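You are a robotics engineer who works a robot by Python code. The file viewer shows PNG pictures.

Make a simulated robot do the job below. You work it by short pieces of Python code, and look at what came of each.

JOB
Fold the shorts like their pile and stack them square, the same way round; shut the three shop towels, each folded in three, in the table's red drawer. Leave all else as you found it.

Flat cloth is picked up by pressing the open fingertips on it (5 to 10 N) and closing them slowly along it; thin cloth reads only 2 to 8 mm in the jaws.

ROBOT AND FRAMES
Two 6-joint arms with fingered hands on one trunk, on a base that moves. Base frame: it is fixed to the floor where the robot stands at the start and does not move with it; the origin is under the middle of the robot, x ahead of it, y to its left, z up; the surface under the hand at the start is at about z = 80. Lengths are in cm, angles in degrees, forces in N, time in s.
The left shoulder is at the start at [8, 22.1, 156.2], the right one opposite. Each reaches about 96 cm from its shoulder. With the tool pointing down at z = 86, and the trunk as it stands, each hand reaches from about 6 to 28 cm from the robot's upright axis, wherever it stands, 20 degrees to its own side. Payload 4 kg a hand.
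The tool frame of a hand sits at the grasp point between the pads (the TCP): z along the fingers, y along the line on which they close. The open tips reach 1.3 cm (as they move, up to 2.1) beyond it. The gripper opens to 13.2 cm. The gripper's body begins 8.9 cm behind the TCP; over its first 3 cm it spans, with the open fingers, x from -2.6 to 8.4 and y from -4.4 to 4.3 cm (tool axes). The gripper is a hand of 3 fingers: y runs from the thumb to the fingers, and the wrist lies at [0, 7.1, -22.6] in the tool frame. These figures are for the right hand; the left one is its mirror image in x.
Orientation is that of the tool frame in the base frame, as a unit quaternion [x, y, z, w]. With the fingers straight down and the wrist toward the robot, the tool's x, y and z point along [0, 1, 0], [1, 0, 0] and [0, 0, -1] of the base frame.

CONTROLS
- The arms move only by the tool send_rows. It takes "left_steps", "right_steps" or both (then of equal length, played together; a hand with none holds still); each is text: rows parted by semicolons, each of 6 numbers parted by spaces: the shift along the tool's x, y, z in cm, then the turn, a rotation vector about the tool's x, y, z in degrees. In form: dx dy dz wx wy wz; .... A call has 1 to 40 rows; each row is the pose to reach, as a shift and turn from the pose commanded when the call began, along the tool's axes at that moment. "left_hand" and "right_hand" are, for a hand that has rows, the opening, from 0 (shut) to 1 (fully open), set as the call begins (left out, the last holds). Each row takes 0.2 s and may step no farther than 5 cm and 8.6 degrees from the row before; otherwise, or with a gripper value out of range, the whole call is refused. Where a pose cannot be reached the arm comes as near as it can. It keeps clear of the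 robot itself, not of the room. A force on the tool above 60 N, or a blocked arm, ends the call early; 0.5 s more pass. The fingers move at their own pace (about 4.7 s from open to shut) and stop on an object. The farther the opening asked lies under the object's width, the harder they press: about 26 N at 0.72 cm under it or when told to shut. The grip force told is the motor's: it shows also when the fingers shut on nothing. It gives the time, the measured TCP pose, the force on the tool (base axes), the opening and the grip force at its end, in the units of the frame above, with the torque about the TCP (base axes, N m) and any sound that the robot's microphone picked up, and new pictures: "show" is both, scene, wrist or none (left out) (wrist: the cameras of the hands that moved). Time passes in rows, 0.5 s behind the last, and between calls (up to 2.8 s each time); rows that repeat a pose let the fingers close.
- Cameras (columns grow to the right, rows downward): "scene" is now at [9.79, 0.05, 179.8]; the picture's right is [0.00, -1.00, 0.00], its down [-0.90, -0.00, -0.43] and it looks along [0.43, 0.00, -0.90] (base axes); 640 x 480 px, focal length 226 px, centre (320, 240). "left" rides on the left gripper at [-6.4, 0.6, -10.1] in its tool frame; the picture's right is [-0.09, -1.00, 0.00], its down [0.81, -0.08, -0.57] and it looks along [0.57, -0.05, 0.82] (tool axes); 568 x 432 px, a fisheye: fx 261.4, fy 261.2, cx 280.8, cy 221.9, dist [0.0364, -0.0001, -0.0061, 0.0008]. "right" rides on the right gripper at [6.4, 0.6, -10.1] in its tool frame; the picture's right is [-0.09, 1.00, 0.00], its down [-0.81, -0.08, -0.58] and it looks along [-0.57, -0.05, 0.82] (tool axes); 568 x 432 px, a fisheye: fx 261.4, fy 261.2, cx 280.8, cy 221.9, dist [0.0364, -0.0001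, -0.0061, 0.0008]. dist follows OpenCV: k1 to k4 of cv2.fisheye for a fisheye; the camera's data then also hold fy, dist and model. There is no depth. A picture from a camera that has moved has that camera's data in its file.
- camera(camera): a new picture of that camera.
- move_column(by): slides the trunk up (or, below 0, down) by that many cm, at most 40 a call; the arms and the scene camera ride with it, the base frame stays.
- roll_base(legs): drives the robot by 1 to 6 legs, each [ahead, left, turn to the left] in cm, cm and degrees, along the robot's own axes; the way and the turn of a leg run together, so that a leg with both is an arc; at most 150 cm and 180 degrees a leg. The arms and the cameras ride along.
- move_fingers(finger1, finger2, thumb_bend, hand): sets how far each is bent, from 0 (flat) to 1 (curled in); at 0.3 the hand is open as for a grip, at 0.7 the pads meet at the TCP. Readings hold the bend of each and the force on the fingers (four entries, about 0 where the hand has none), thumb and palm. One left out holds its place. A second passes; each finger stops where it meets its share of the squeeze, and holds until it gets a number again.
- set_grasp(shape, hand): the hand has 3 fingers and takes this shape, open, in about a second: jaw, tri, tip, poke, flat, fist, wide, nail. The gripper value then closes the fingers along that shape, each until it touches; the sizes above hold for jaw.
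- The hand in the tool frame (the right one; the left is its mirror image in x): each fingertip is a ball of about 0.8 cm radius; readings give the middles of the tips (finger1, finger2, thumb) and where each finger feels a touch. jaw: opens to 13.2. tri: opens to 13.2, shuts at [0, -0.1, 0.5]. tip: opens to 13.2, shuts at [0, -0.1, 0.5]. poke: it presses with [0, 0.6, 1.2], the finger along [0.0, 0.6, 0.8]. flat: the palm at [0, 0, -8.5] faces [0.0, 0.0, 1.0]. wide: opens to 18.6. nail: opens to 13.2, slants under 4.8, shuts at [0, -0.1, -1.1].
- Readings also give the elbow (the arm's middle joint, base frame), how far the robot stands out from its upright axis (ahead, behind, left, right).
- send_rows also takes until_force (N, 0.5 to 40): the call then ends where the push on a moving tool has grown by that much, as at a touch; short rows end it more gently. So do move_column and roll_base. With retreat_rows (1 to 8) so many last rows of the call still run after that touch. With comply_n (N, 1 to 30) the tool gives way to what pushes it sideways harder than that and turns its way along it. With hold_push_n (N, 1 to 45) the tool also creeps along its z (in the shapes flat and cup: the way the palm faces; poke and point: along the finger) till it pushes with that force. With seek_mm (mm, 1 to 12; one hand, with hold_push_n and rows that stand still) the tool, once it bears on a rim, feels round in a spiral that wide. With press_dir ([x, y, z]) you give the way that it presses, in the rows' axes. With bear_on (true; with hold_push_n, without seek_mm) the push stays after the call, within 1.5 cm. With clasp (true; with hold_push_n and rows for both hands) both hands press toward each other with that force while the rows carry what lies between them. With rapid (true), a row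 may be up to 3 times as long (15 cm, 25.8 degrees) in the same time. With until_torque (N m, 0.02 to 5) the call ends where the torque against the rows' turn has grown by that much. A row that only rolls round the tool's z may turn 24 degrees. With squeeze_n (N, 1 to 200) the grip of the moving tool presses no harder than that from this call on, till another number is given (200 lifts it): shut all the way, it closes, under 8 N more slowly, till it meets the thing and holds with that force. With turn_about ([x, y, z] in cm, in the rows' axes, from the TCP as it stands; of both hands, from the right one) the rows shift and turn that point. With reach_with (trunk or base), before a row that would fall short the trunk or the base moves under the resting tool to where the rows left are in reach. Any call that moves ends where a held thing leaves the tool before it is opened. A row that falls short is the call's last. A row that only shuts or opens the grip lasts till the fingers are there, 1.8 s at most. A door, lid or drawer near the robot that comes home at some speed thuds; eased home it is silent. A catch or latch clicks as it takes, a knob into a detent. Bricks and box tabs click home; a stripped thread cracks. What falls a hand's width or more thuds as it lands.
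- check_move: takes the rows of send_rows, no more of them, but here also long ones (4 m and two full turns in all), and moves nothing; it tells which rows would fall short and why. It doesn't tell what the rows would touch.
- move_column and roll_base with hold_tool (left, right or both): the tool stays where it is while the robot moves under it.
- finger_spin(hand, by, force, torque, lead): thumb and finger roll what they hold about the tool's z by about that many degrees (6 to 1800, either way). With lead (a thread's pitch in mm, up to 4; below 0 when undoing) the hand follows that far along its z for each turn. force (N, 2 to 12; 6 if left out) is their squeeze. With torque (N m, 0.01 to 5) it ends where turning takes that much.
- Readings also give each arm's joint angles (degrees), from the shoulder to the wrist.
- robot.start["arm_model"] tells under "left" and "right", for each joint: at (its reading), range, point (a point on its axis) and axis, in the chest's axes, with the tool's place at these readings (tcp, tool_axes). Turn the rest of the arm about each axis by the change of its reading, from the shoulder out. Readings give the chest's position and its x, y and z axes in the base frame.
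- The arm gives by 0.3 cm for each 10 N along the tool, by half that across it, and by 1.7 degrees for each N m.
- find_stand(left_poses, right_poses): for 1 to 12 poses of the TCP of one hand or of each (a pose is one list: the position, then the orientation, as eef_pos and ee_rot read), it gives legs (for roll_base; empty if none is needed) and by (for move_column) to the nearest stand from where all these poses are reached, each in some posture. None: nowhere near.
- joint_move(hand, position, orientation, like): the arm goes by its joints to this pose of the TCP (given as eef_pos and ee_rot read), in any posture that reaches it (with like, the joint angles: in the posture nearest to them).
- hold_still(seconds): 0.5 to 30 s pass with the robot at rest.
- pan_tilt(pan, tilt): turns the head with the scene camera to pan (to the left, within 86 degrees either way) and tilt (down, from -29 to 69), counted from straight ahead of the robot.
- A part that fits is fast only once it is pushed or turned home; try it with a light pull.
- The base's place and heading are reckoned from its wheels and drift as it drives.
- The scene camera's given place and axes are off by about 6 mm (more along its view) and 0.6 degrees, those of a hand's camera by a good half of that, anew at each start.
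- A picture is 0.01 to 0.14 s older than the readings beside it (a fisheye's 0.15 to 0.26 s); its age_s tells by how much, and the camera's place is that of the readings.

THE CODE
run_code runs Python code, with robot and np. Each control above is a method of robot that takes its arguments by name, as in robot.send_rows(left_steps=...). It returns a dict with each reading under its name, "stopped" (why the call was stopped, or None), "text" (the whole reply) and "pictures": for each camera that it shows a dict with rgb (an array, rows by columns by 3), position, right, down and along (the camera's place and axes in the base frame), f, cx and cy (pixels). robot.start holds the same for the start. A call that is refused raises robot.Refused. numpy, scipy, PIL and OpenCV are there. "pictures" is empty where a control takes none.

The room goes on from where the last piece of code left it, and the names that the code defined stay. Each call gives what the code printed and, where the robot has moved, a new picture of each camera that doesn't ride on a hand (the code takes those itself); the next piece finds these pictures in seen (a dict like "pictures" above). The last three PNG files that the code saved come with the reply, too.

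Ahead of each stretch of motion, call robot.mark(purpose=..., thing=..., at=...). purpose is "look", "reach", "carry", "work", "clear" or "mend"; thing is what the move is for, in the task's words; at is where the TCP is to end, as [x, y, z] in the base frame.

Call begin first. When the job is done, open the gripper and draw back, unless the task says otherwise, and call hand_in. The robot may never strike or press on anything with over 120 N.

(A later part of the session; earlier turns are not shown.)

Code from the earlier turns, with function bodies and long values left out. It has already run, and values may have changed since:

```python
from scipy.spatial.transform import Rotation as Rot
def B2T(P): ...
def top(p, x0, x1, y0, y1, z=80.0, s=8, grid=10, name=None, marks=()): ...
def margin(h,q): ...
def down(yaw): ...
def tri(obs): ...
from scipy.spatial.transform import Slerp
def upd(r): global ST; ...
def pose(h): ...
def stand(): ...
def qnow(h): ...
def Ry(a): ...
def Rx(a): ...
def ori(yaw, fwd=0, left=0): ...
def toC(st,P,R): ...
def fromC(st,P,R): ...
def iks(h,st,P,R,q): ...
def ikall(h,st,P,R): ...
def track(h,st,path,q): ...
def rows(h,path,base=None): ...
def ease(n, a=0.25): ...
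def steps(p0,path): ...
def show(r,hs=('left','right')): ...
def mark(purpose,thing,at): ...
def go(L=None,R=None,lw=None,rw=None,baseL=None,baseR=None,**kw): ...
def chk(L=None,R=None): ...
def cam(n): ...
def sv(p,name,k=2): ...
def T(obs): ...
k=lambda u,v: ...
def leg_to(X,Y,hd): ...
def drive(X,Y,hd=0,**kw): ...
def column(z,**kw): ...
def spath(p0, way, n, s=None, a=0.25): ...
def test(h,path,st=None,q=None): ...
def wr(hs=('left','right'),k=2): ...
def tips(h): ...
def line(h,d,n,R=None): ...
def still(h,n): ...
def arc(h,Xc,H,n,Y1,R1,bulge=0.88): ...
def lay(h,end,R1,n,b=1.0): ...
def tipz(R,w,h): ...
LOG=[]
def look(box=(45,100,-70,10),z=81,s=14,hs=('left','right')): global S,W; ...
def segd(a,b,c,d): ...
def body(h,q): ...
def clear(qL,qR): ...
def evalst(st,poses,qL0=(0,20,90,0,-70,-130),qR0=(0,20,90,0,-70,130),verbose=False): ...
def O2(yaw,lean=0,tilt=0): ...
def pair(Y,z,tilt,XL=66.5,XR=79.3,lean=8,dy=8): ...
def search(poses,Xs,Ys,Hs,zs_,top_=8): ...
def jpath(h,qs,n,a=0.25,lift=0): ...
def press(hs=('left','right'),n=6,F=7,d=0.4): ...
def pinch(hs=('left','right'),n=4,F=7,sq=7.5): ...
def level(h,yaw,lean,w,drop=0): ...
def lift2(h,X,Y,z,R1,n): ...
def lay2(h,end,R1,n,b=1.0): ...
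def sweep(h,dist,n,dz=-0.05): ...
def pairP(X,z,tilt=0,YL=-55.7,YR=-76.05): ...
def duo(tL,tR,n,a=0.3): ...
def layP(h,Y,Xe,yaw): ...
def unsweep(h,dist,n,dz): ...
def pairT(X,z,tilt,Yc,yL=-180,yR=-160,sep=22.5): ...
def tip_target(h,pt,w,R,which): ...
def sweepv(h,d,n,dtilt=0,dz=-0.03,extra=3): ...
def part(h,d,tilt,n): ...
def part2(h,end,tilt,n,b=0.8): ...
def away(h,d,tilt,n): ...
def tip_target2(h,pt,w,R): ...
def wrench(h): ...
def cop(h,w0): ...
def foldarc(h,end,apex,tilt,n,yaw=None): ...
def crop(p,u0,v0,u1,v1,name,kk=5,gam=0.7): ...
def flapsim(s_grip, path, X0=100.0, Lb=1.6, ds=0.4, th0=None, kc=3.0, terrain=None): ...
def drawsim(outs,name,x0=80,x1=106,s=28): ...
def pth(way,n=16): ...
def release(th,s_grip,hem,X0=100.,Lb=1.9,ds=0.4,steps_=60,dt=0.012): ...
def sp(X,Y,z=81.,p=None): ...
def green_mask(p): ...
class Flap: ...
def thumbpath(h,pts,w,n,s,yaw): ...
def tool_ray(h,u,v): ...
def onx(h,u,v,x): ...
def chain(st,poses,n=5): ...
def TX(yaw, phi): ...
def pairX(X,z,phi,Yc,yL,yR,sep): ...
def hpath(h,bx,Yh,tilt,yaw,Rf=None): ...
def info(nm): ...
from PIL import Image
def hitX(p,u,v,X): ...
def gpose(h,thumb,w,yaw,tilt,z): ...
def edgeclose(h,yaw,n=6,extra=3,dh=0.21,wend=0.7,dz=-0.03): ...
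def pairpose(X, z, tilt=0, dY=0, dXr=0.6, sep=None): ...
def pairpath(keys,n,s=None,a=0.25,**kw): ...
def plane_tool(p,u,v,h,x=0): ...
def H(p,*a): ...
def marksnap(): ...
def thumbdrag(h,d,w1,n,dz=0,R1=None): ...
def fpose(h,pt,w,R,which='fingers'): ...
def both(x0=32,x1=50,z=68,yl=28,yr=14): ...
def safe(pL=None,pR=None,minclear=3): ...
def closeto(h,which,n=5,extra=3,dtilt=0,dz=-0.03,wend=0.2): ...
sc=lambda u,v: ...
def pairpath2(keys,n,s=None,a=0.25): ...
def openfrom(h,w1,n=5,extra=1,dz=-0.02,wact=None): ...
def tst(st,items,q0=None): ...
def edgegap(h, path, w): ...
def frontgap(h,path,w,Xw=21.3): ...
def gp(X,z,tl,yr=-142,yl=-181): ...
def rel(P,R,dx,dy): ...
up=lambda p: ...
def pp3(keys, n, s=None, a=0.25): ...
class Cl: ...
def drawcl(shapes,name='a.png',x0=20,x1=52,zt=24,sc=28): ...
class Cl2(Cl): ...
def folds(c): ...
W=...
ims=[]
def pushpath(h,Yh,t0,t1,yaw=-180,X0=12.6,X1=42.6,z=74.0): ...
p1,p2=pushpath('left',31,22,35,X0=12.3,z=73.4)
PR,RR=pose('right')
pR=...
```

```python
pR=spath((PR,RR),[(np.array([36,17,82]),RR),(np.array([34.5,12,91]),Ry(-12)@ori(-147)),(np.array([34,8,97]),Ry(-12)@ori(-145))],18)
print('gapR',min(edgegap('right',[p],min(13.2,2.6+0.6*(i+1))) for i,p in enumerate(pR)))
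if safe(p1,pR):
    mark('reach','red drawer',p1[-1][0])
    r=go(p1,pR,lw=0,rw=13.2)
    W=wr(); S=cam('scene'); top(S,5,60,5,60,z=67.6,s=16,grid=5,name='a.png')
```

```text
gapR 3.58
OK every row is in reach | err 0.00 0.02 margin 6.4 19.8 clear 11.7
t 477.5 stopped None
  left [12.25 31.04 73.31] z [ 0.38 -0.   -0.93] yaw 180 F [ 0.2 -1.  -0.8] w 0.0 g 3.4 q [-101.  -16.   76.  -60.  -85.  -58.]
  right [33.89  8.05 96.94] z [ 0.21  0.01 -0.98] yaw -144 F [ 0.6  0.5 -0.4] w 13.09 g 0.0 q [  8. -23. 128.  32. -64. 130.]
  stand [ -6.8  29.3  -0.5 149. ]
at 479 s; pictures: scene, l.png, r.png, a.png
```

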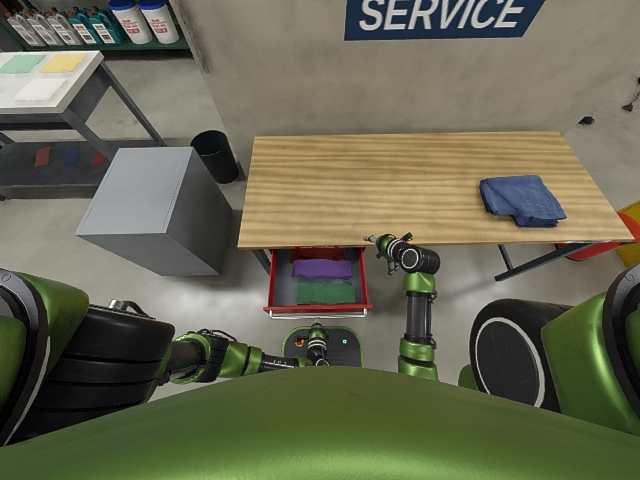

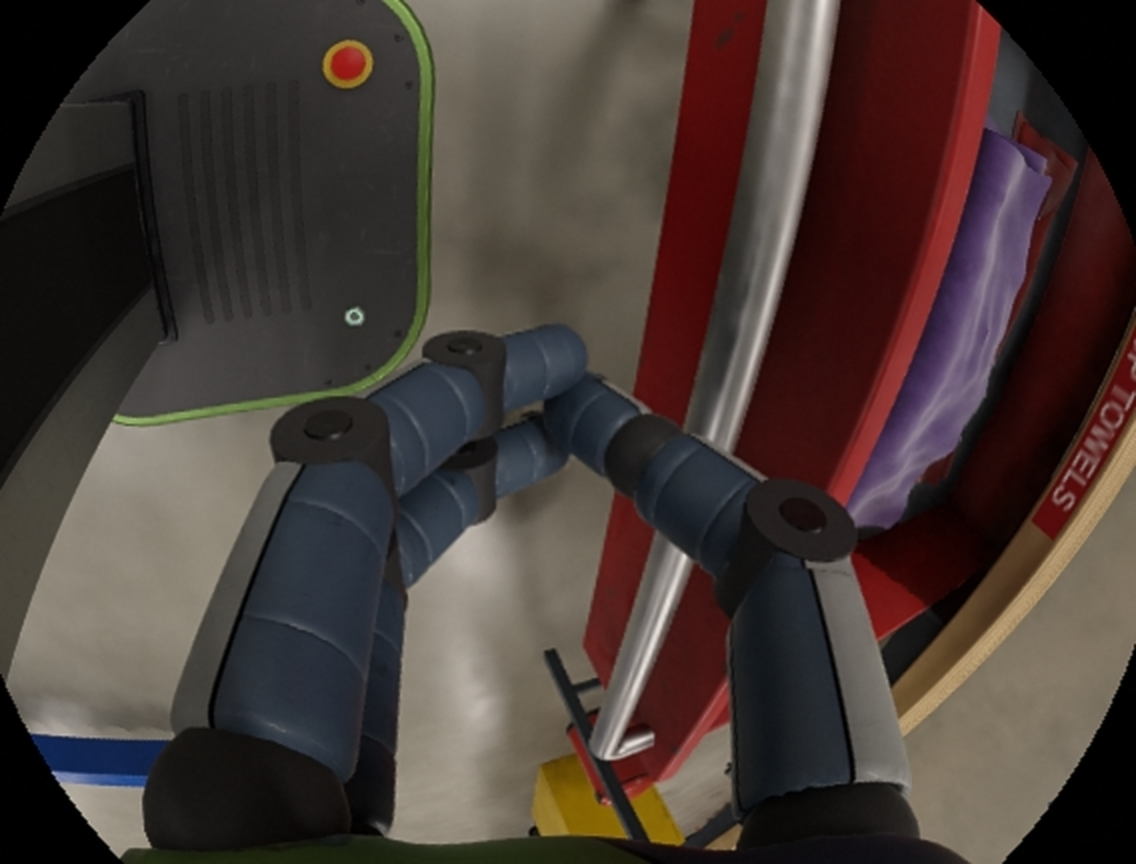

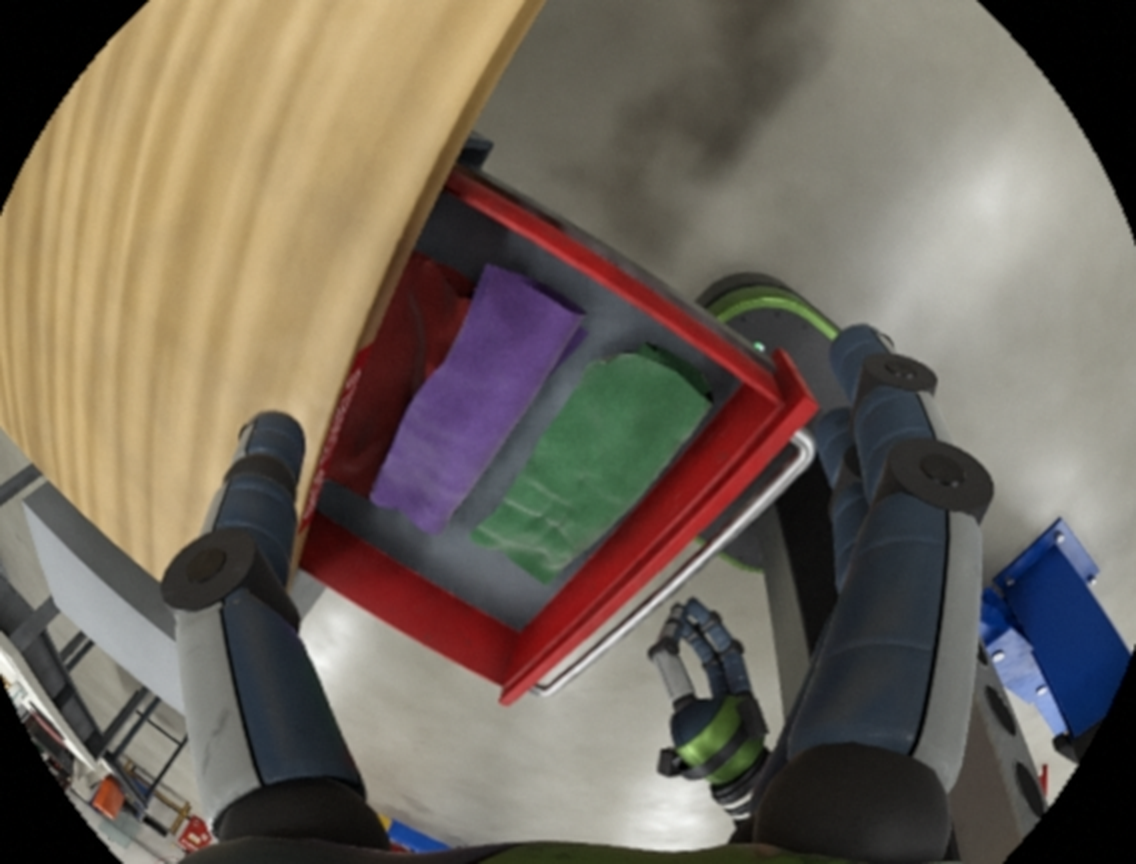

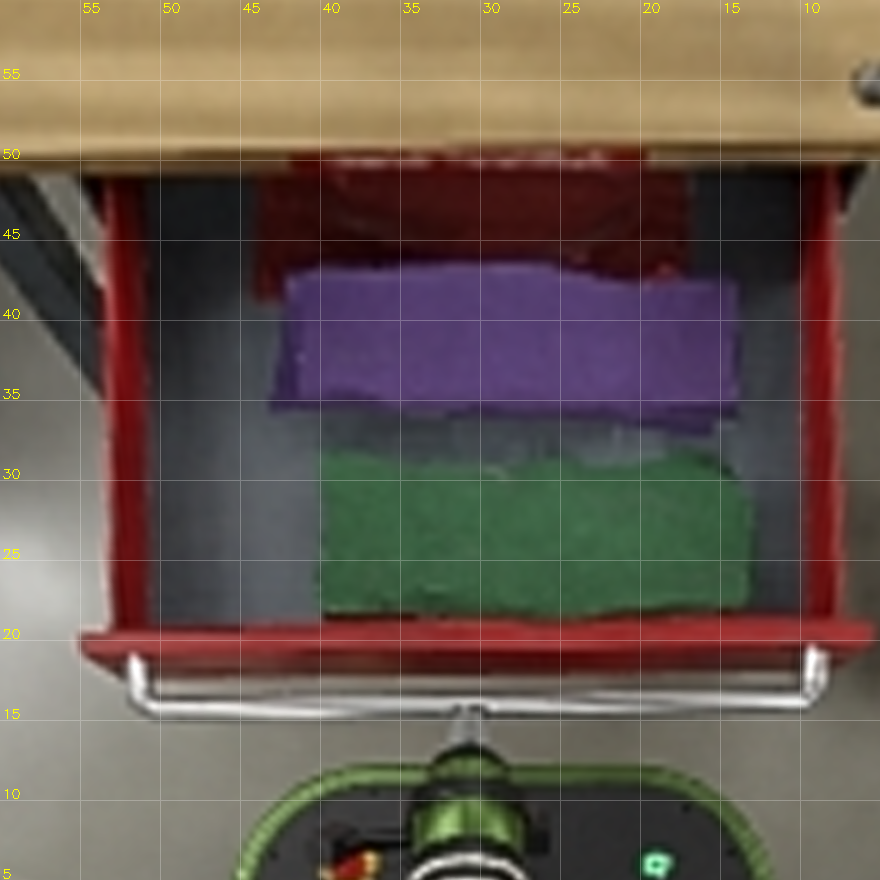

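```python
print('bar',H(W['left'],(770,220,73.96),(728,380,73.96)),H(W['right'],(680,580,73.96)))
P,R=pose('left')
R1=Ry(-35)@ori(-180)
pL=spath((P,R),[(np.array([39.3,31,73.4]),R1)],24,a=0.3)
print(edgegap('left',pL,0.1),np.diff([p[0][0] for p in pL]).round(1))
if safe(pL,None):
    mark('work','red drawer',[41.6,31,73.4])
    r=go(pL,None); print([l for l in r['text'].split('\n') if 'sound' in l.lower() or 'hear' in l.lower() or 'touch' in l.lower()])
    W=wr(); S=cam('scene'); top(S,20,70,5,60,z=74,s=16,grid=5,name='a.png')
```

```text
bar [(16.3, 36.1, 74.0), (16.3, 32.1, 74.0)] [(15.6, 27.4, 74.0)]
5.17 [0.3 0.6 0.8 1.  1.2 1.5 1.6 1.6 1.6 1.6 1.6 1.6 1.6 1.6 1.6 1.6 1.5 1.2
 1.  0.8 0.6 0.3 0.1]
OK every row is in reach | err 0.02 0.00 margin 6.6 19.5 clear 18.5
t 486.2 stopped None
  left [38.72 31.06 73.68] z [ 0.58 -0.   -0.82] yaw -180 F [-15.8  -2.    5.6] w 0.0 g 14.1 q [ -47.   -2.   56. -105.  -47.  -54.]
  stand [ -7.1  29.3  -0.5 149. ]
['left_touch: [-, -, [-0.01, 0.37, -0.26]]']
at 486 s; pictures: scene, l.png, r.png, a.png
```

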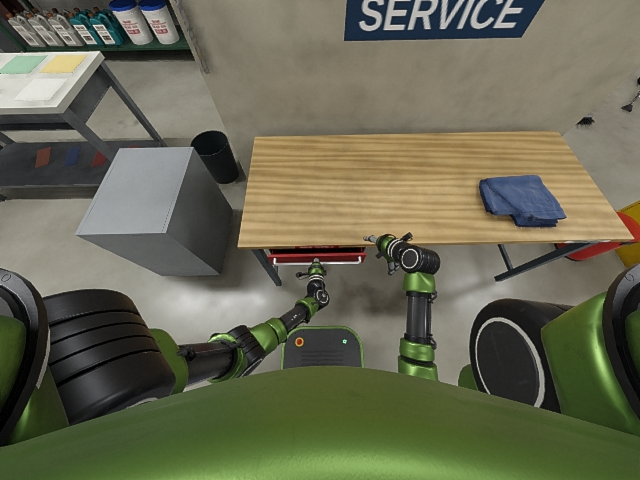

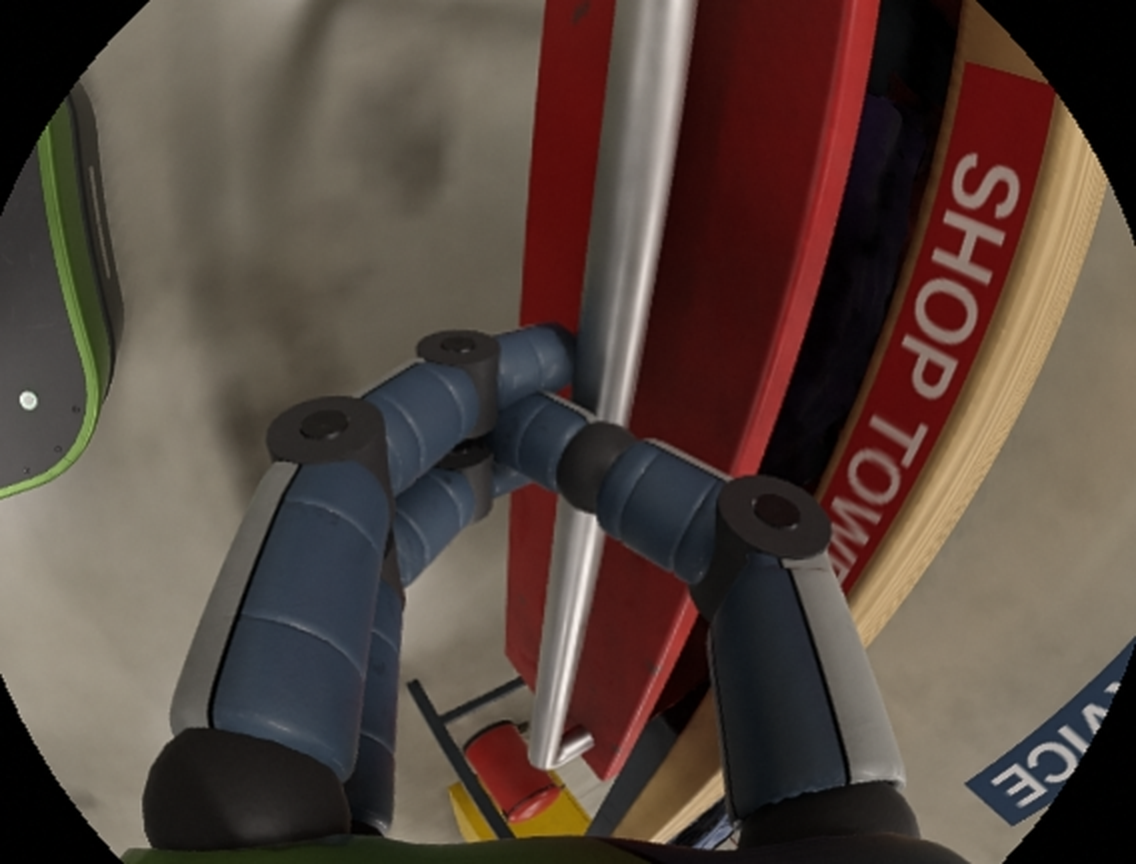

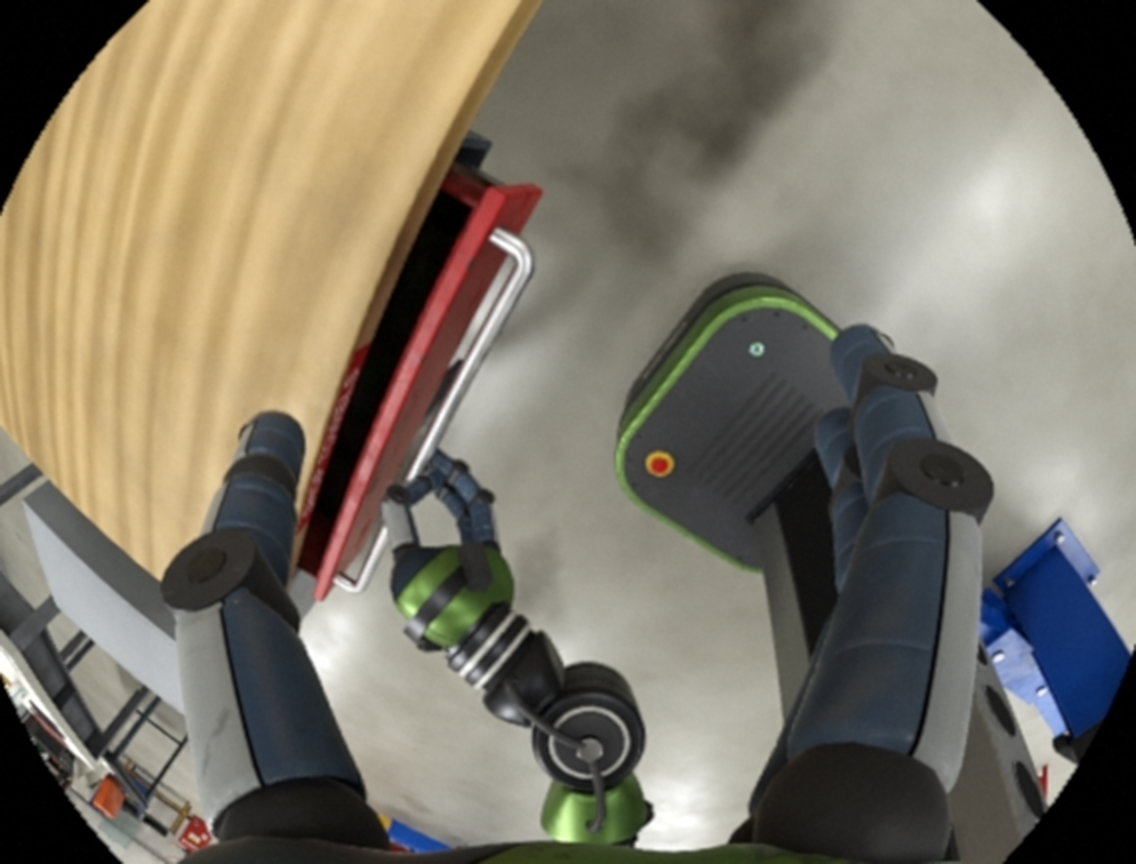

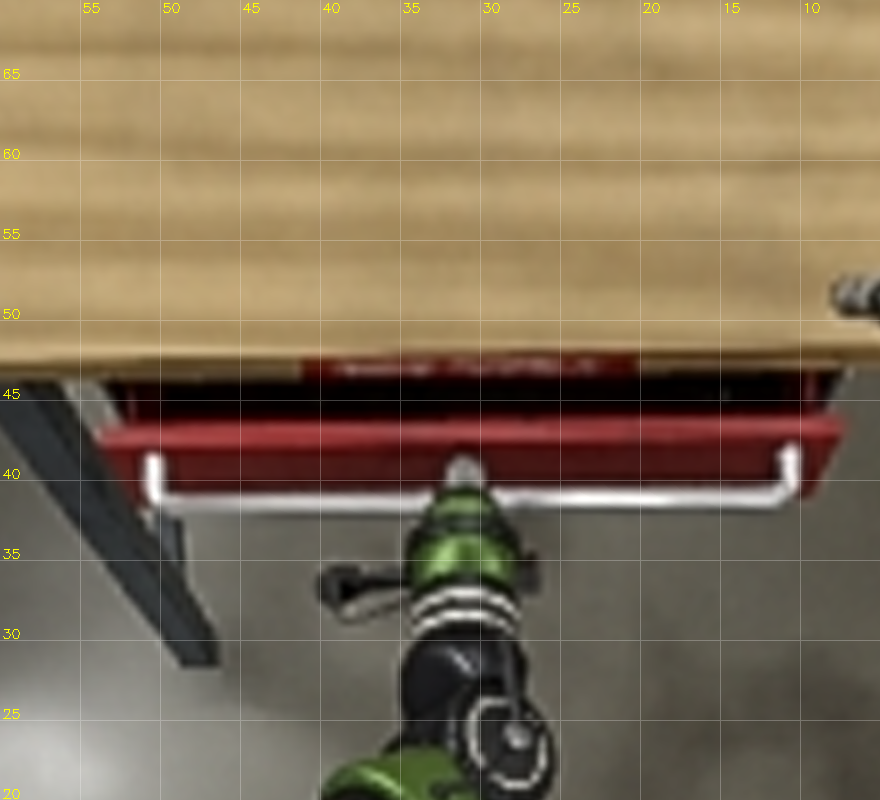

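```python
print('bar',H(W['left'],(640,150,73.96),(612,340,73.96)),H(W['right'],(470,370,73.96)),'edge',H(W['left'],(945,120,77.1),(890,330,77.1)))
P,R=pose('left'); R1=Ry(-41)@ori(-180)
pL=spath((P,R),[(np.array([42.0,P[1],P[2]+0.1]),R1)],8,a=0.05)
pL+=[(pL[-1][0]+[0.25*i,0,0],R1) for i in range(1,10)]
print(edgegap('left',[(p[0]+[0.3,0,0],p[1]) for p in pL],0.0))
if safe(pL,None):
    mark('work','red drawer',[43.3,31,73.7])
    r=go(pL,None,until_force=11,squeeze_n=200); print([l for l in r['text'].split('\n') if 'sound' in l.lower() or 'hear' in l.lower() or 'touch' in l.lower()])
    W=wr(); S=cam('scene'); top(S,20,70,5,60,z=74,s=16,grid=5,name='a.png')
```

```text
bar [(39.6, 37.1, 74.0), (39.6, 33.1, 74.0)] [(39.3, 20.8, 74.0)] edge [(46.9, 39.7, 77.1), (47.5, 33.7, 77.1)]
0.45
OK every row is in reach | err 0.02 0.00 margin 37.6 19.5 clear 17.4
t 489.9 stopped stopped in row 16 (left hand): the force on the tool changed by as much as was asked; the commanded pose now lies on the row's line, as far along as the tool got
  left [42.93 31.11 73.38] z [ 0.65  0.   -0.76] yaw 179 F [-8.4 -2.1 -2.3] w 0.0 g 25.8 q [ -42.    5.   43. -119.  -50.  -41.]
  stand [ -6.8  29.3  -0.5 149. ]
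['heard: thud']
at 490 s; pictures: scene, l.png, r.png, a.png
```

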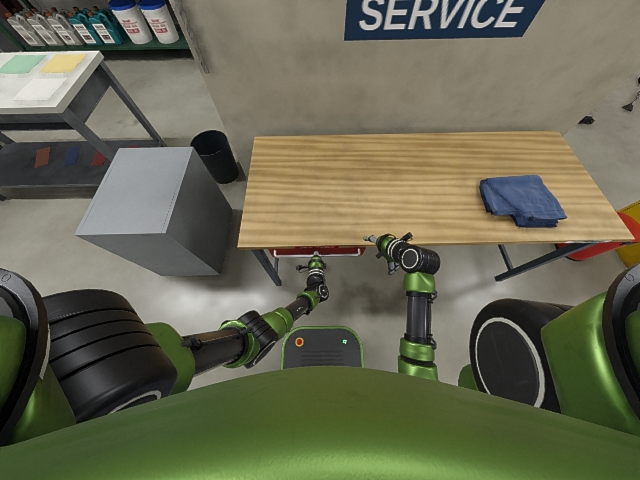

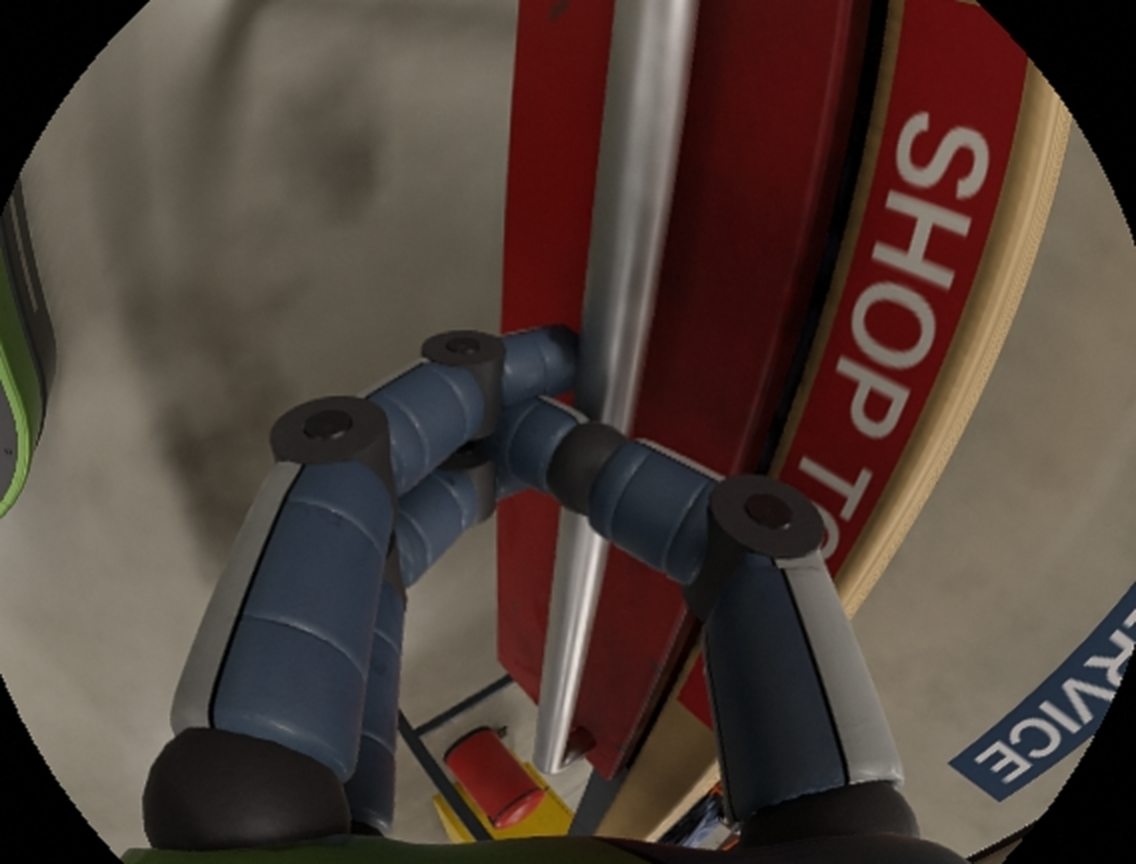

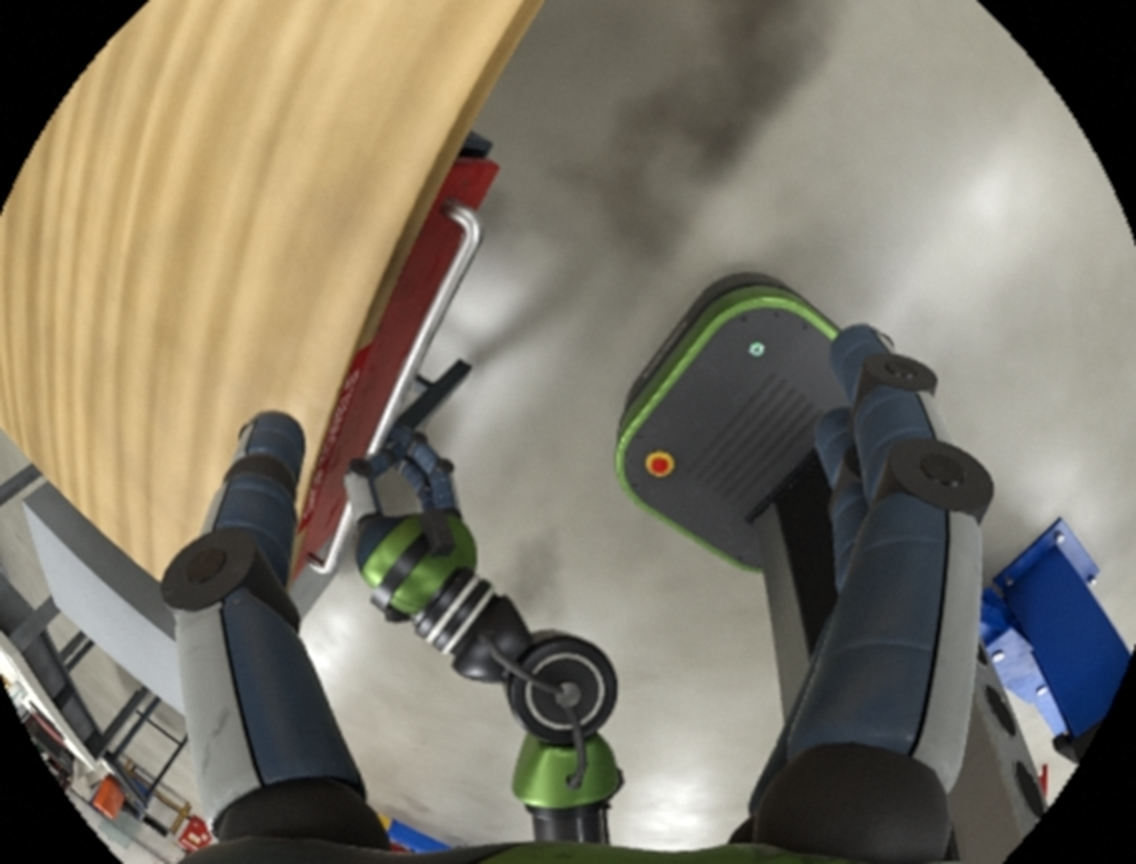

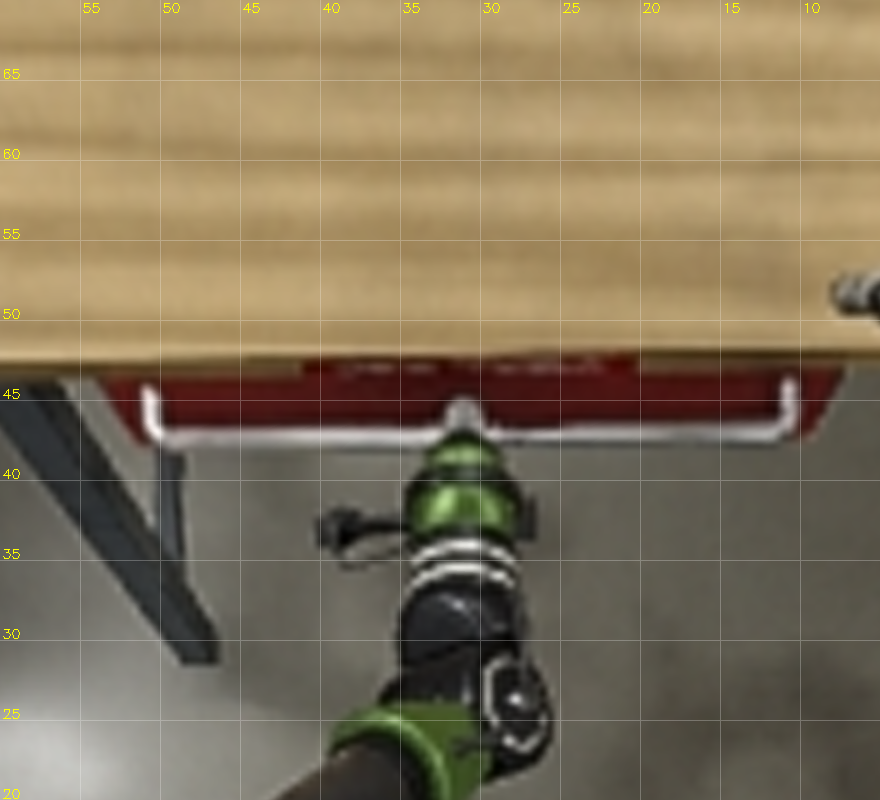

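```python
print('bar',H(W['left'],(640,150,73.96),(612,340,73.96)),H(W['right'],(420,350,73.96)),'edge',H(W['right'],(540,5,77.1),(460,150,77.1),(390,290,77.1)))
ims=[]
for p in [LOG[61][0],LOG[62][0],S]:
    top(p,34,56,4,58,z=74,s=18,grid=2,name='a.png'); ims.append(np.array(Image.open('a.png').convert('RGB')))
Image.fromarray(np.vstack(ims)).save('a.png')
print([B2T(p['position']).round(1) for p in [LOG[61][0],LOG[62][0],S]])
Image.fromarray(np.hstack([LOG[62][1]['left']['rgb'],W['left']['rgb']])).resize((1704,648)).save('l.png')
```

```text
bar [(43.6, 37.2, 74.0), (43.6, 33.3, 74.0)] [(43.5, 21.5, 74.0)] edge [(46.1, -2.8, 77.1), (46.0, 6.9, 77.1), (46.3, 17.1, 77.1)]
[array([  6.9,  28.8, 157.7]), array([  0.2,  28.8, 157.8]), array([  2.7,  29.2, 172.7])]
at 490 s; pictures: a.png, l.png
```

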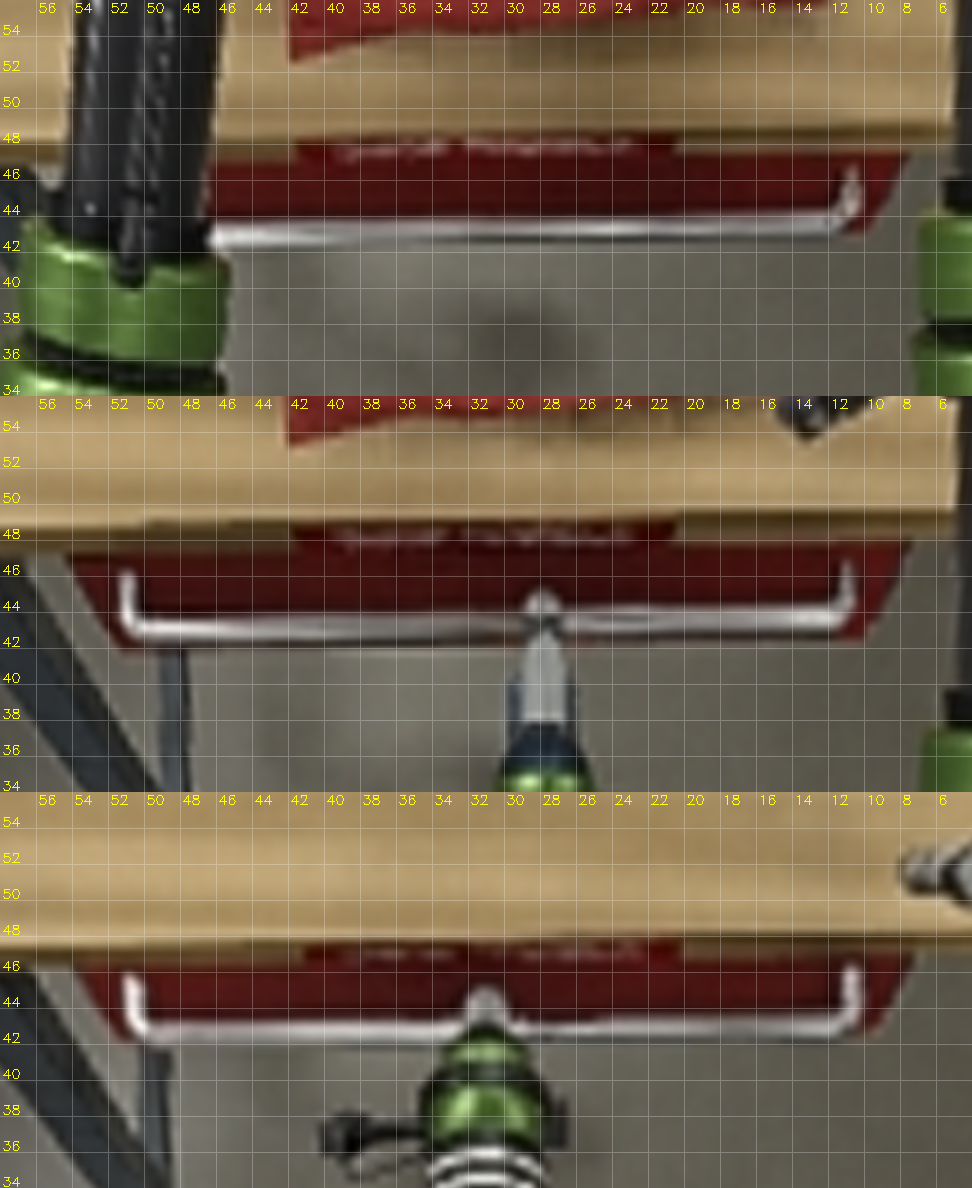

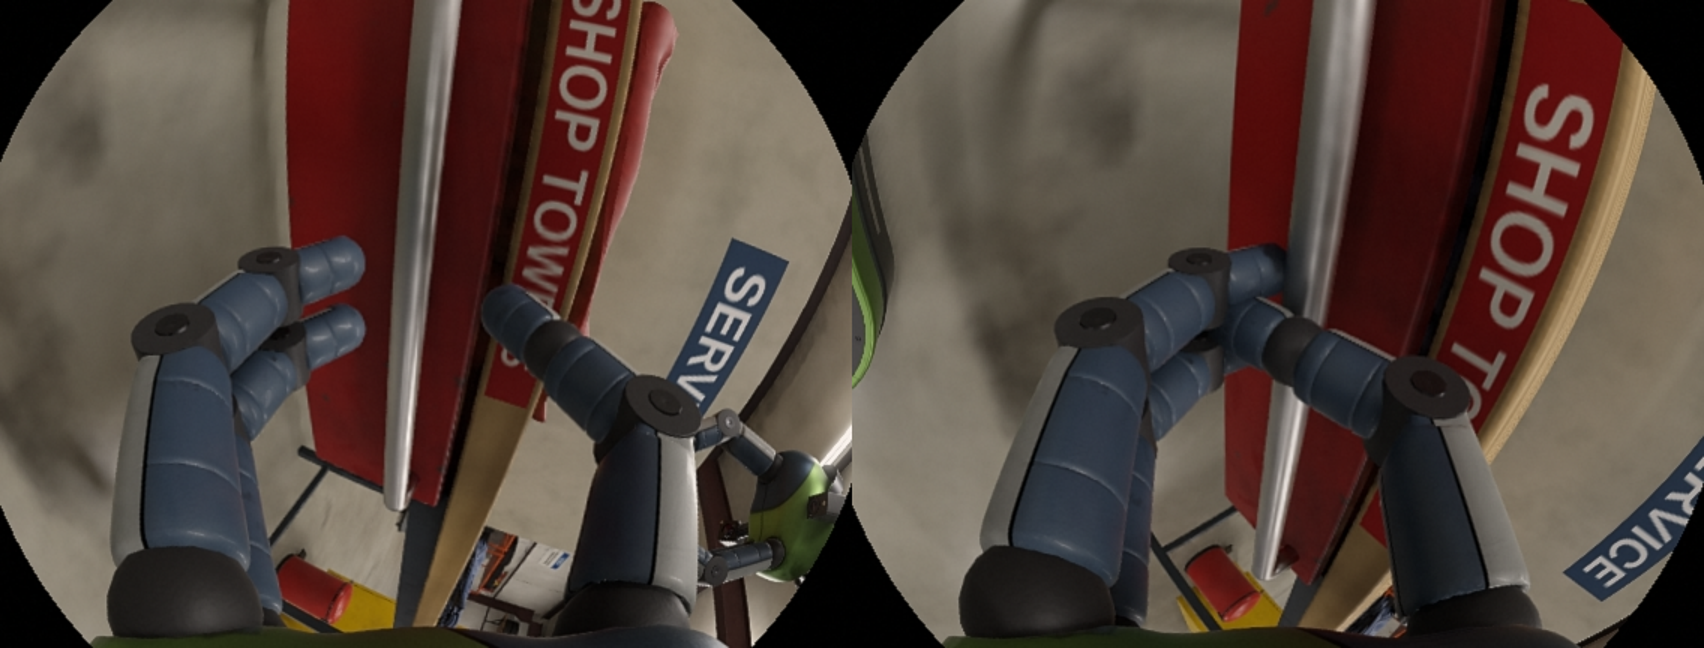

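```python
P,R=pose('left')
pL=spath((P,R),[(P+[-6,0.3,1.2],R),(np.array([31,40,84]),Ry(-25)@ori(-180)),(np.array([31,45,92]),Ry(-16)@ori(-180))],14,a=0.15)
print([round(edgegap('left',[p],min(13.2,0.6*(i+1))),1) for i,p in enumerate(pL)],[round(p[0][0],1) for p in pL])
if safe(pL,None):
    mark('clear','red drawer',pL[-1][0])
    r=go(pL,None,lw=13.2); print([l for l in r['text'].split('\n') if 'hear' in l.lower() or 'touch' in l.lower()])
    W=wr(); S=cam('scene'); top(S,40,95,-95,-35,z=85,s=16,grid=5,name='a.png')
```

```text
[np.float64(2.7), np.float64(4.9), np.float64(7.2), np.float64(8.4), np.float64(9.5), np.float64(10.4), 99, 99, 99, 99, 99, 99, 99, 99] [np.float64(42.1), np.float64(39.7), np.float64(37.1), np.float64(35.5), np.float64(34.1), np.float64(32.8), np.float64(31.9), np.float64(31.2), np.float64(31.0), np.float64(31.0), np.float64(31.0), np.float64(31.0), np.float64(31.0), np.float64(31.0)]
OK every row is in reach | err 0.01 0.00 margin 24.9 19.5 clear 18.4
t 493.1 stopped None
  left [31.08 44.92 91.96] z [ 0.28 -0.   -0.96] yaw -180 F [ 0.5 -0.5 -0.8] w 13.15 g 0.1 q [ -21.  -32.  122.  -28.  -40. -145.]
  stand [ -6.8  29.4  -0.5 149. ]
[]
at 493 s; pictures: scene, l.png, r.png, a.png
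```

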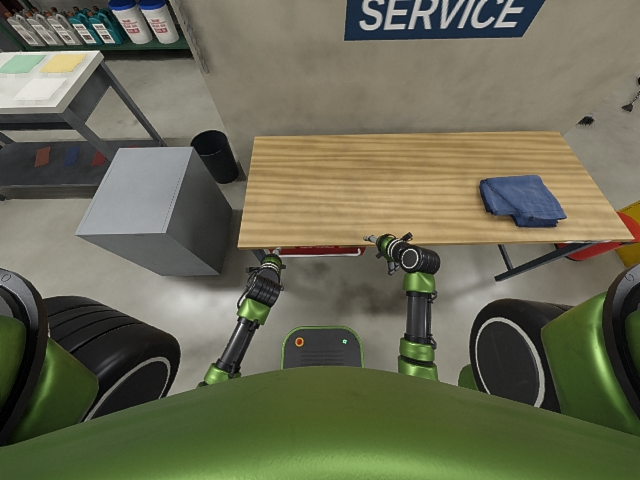

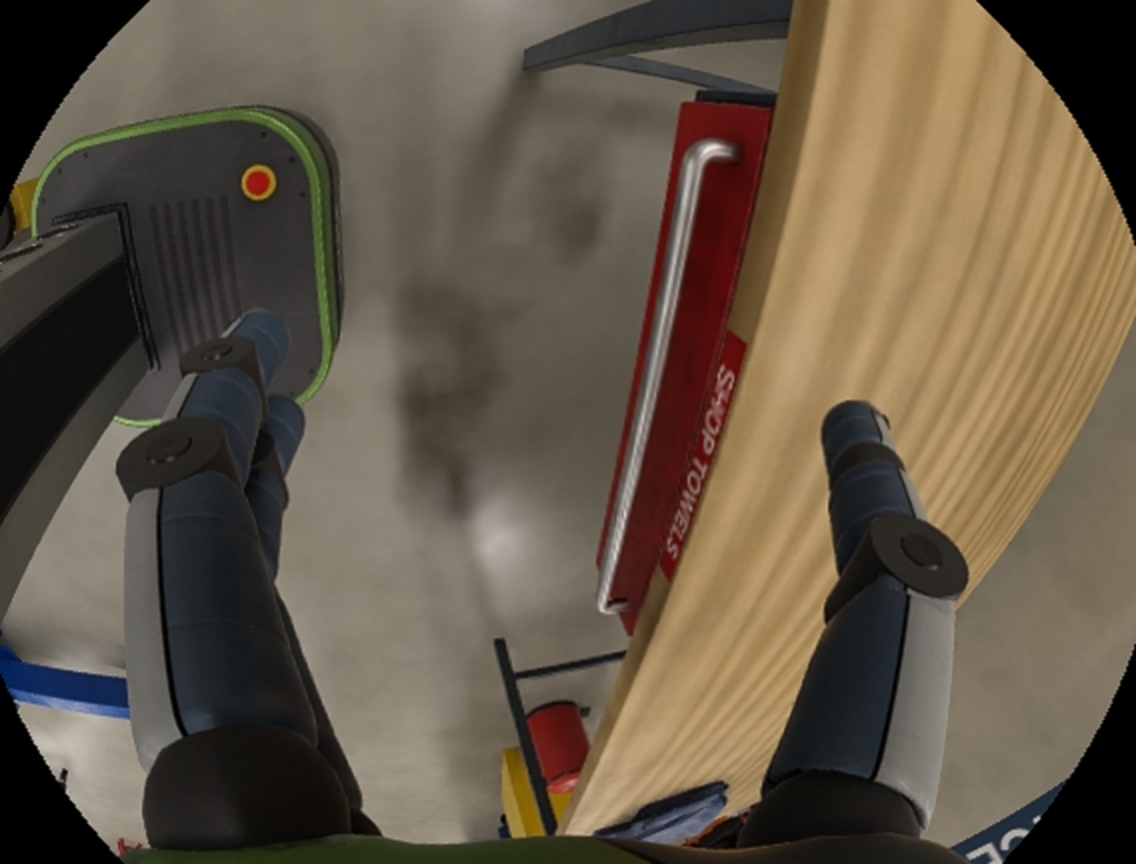

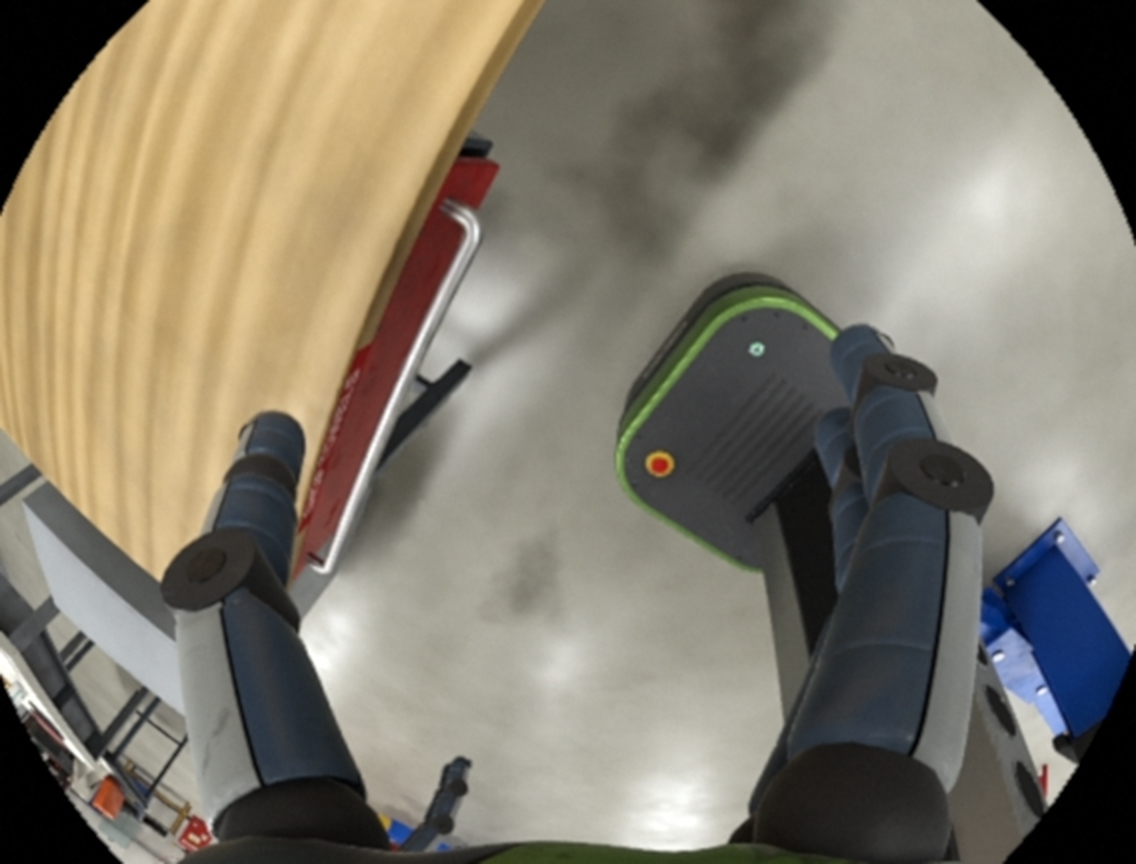

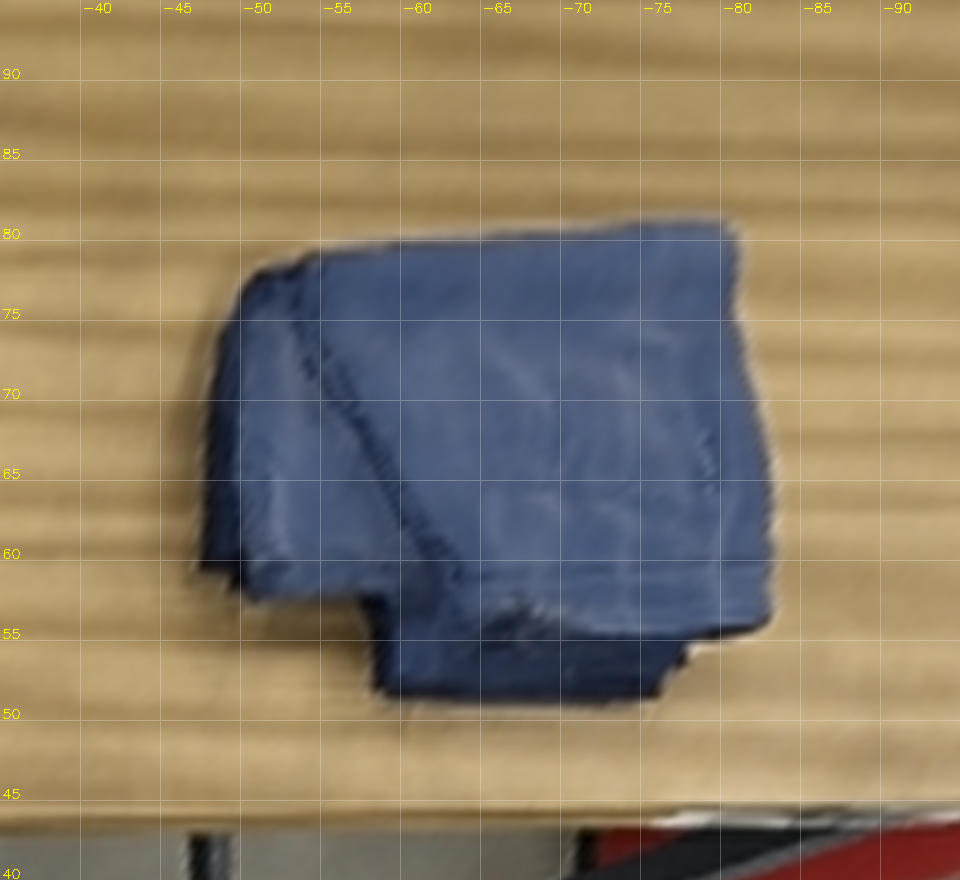

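```python
p0=robot.start['pictures']['scene']
cands=[(i,B2T(s_['position']).round(0)) for i,(s_,w_) in enumerate(LOG)]
print([(i,tuple(c)) for i,c in cands if c[1]<-30][:60])
ims=[]
for p,z in [(p0,83),(LOG[87][0],85),(S,85)]:
    top(p,44,90,-90,-42,z=z,s=11,grid=5,name='a.png'); ims.append(np.array(Image.open('a.png').convert('RGB')))
Image.fromarray(np.hstack(ims)).save('a.png')
Image.fromarray(p0['rgb']).resize((1280,960),Image.LANCZOS).save('l.png')
```

```text
[(2, (np.float64(33.0), np.float64(-51.0), np.float64(154.0))), (3, (np.float64(33.0), np.float64(-51.0), np.float64(154.0))), (4, (np.float64(33.0), np.float64(-51.0), np.float64(154.0))), (5, (np.float64(33.0), np.float64(-51.0), np.float64(154.0))), (6, (np.float64(33.0), np.float64(-51.0), np.float64(154.0))), (7, (np.float64(33.0), np.float64(-51.0), np.float64(154.0))), (8, (np.float64(33.0), np.float64(-51.0), np.float64(154.0))), (9, (np.float64(33.0), np.float64(-69.0), np.float64(154.0))), (10, (np.float64(33.0), np.float64(-69.0), np.float64(154.0))), (11, (np.float64(33.0), np.float64(-69.0), np.float64(154.0))), (12, (np.float64(33.0), np.float64(-69.0), np.float64(154.0))), (13, (np.float64(33.0), np.float64(-69.0), np.float64(154.0))), (14, (np.float64(33.0), np.float64(-69.0), np.float64(154.0))), (15, (np.float64(33.0), np.float64(-69.0), np.float64(154.0))), (16, (np.float64(33.0), np.float64(-69.0), np.float64(171.0))), (17, (np.float64(24.0), np.float64(-50.0), np.float64(171.0))), (18, (np.float64(25.0), np.float64(-50.0), np.float64(171.0))), (19, (np.float64(25.0), np.float64(-50.0), np.float64(171.0))), (20, (np.float64(25.0), np.float64(-50.0), np.float64(171.0))), (87, (np.float64(48.0), np.float64(-68.0), np.float64(154.0)))]
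at 493 s; pictures: a.png, l.png
```

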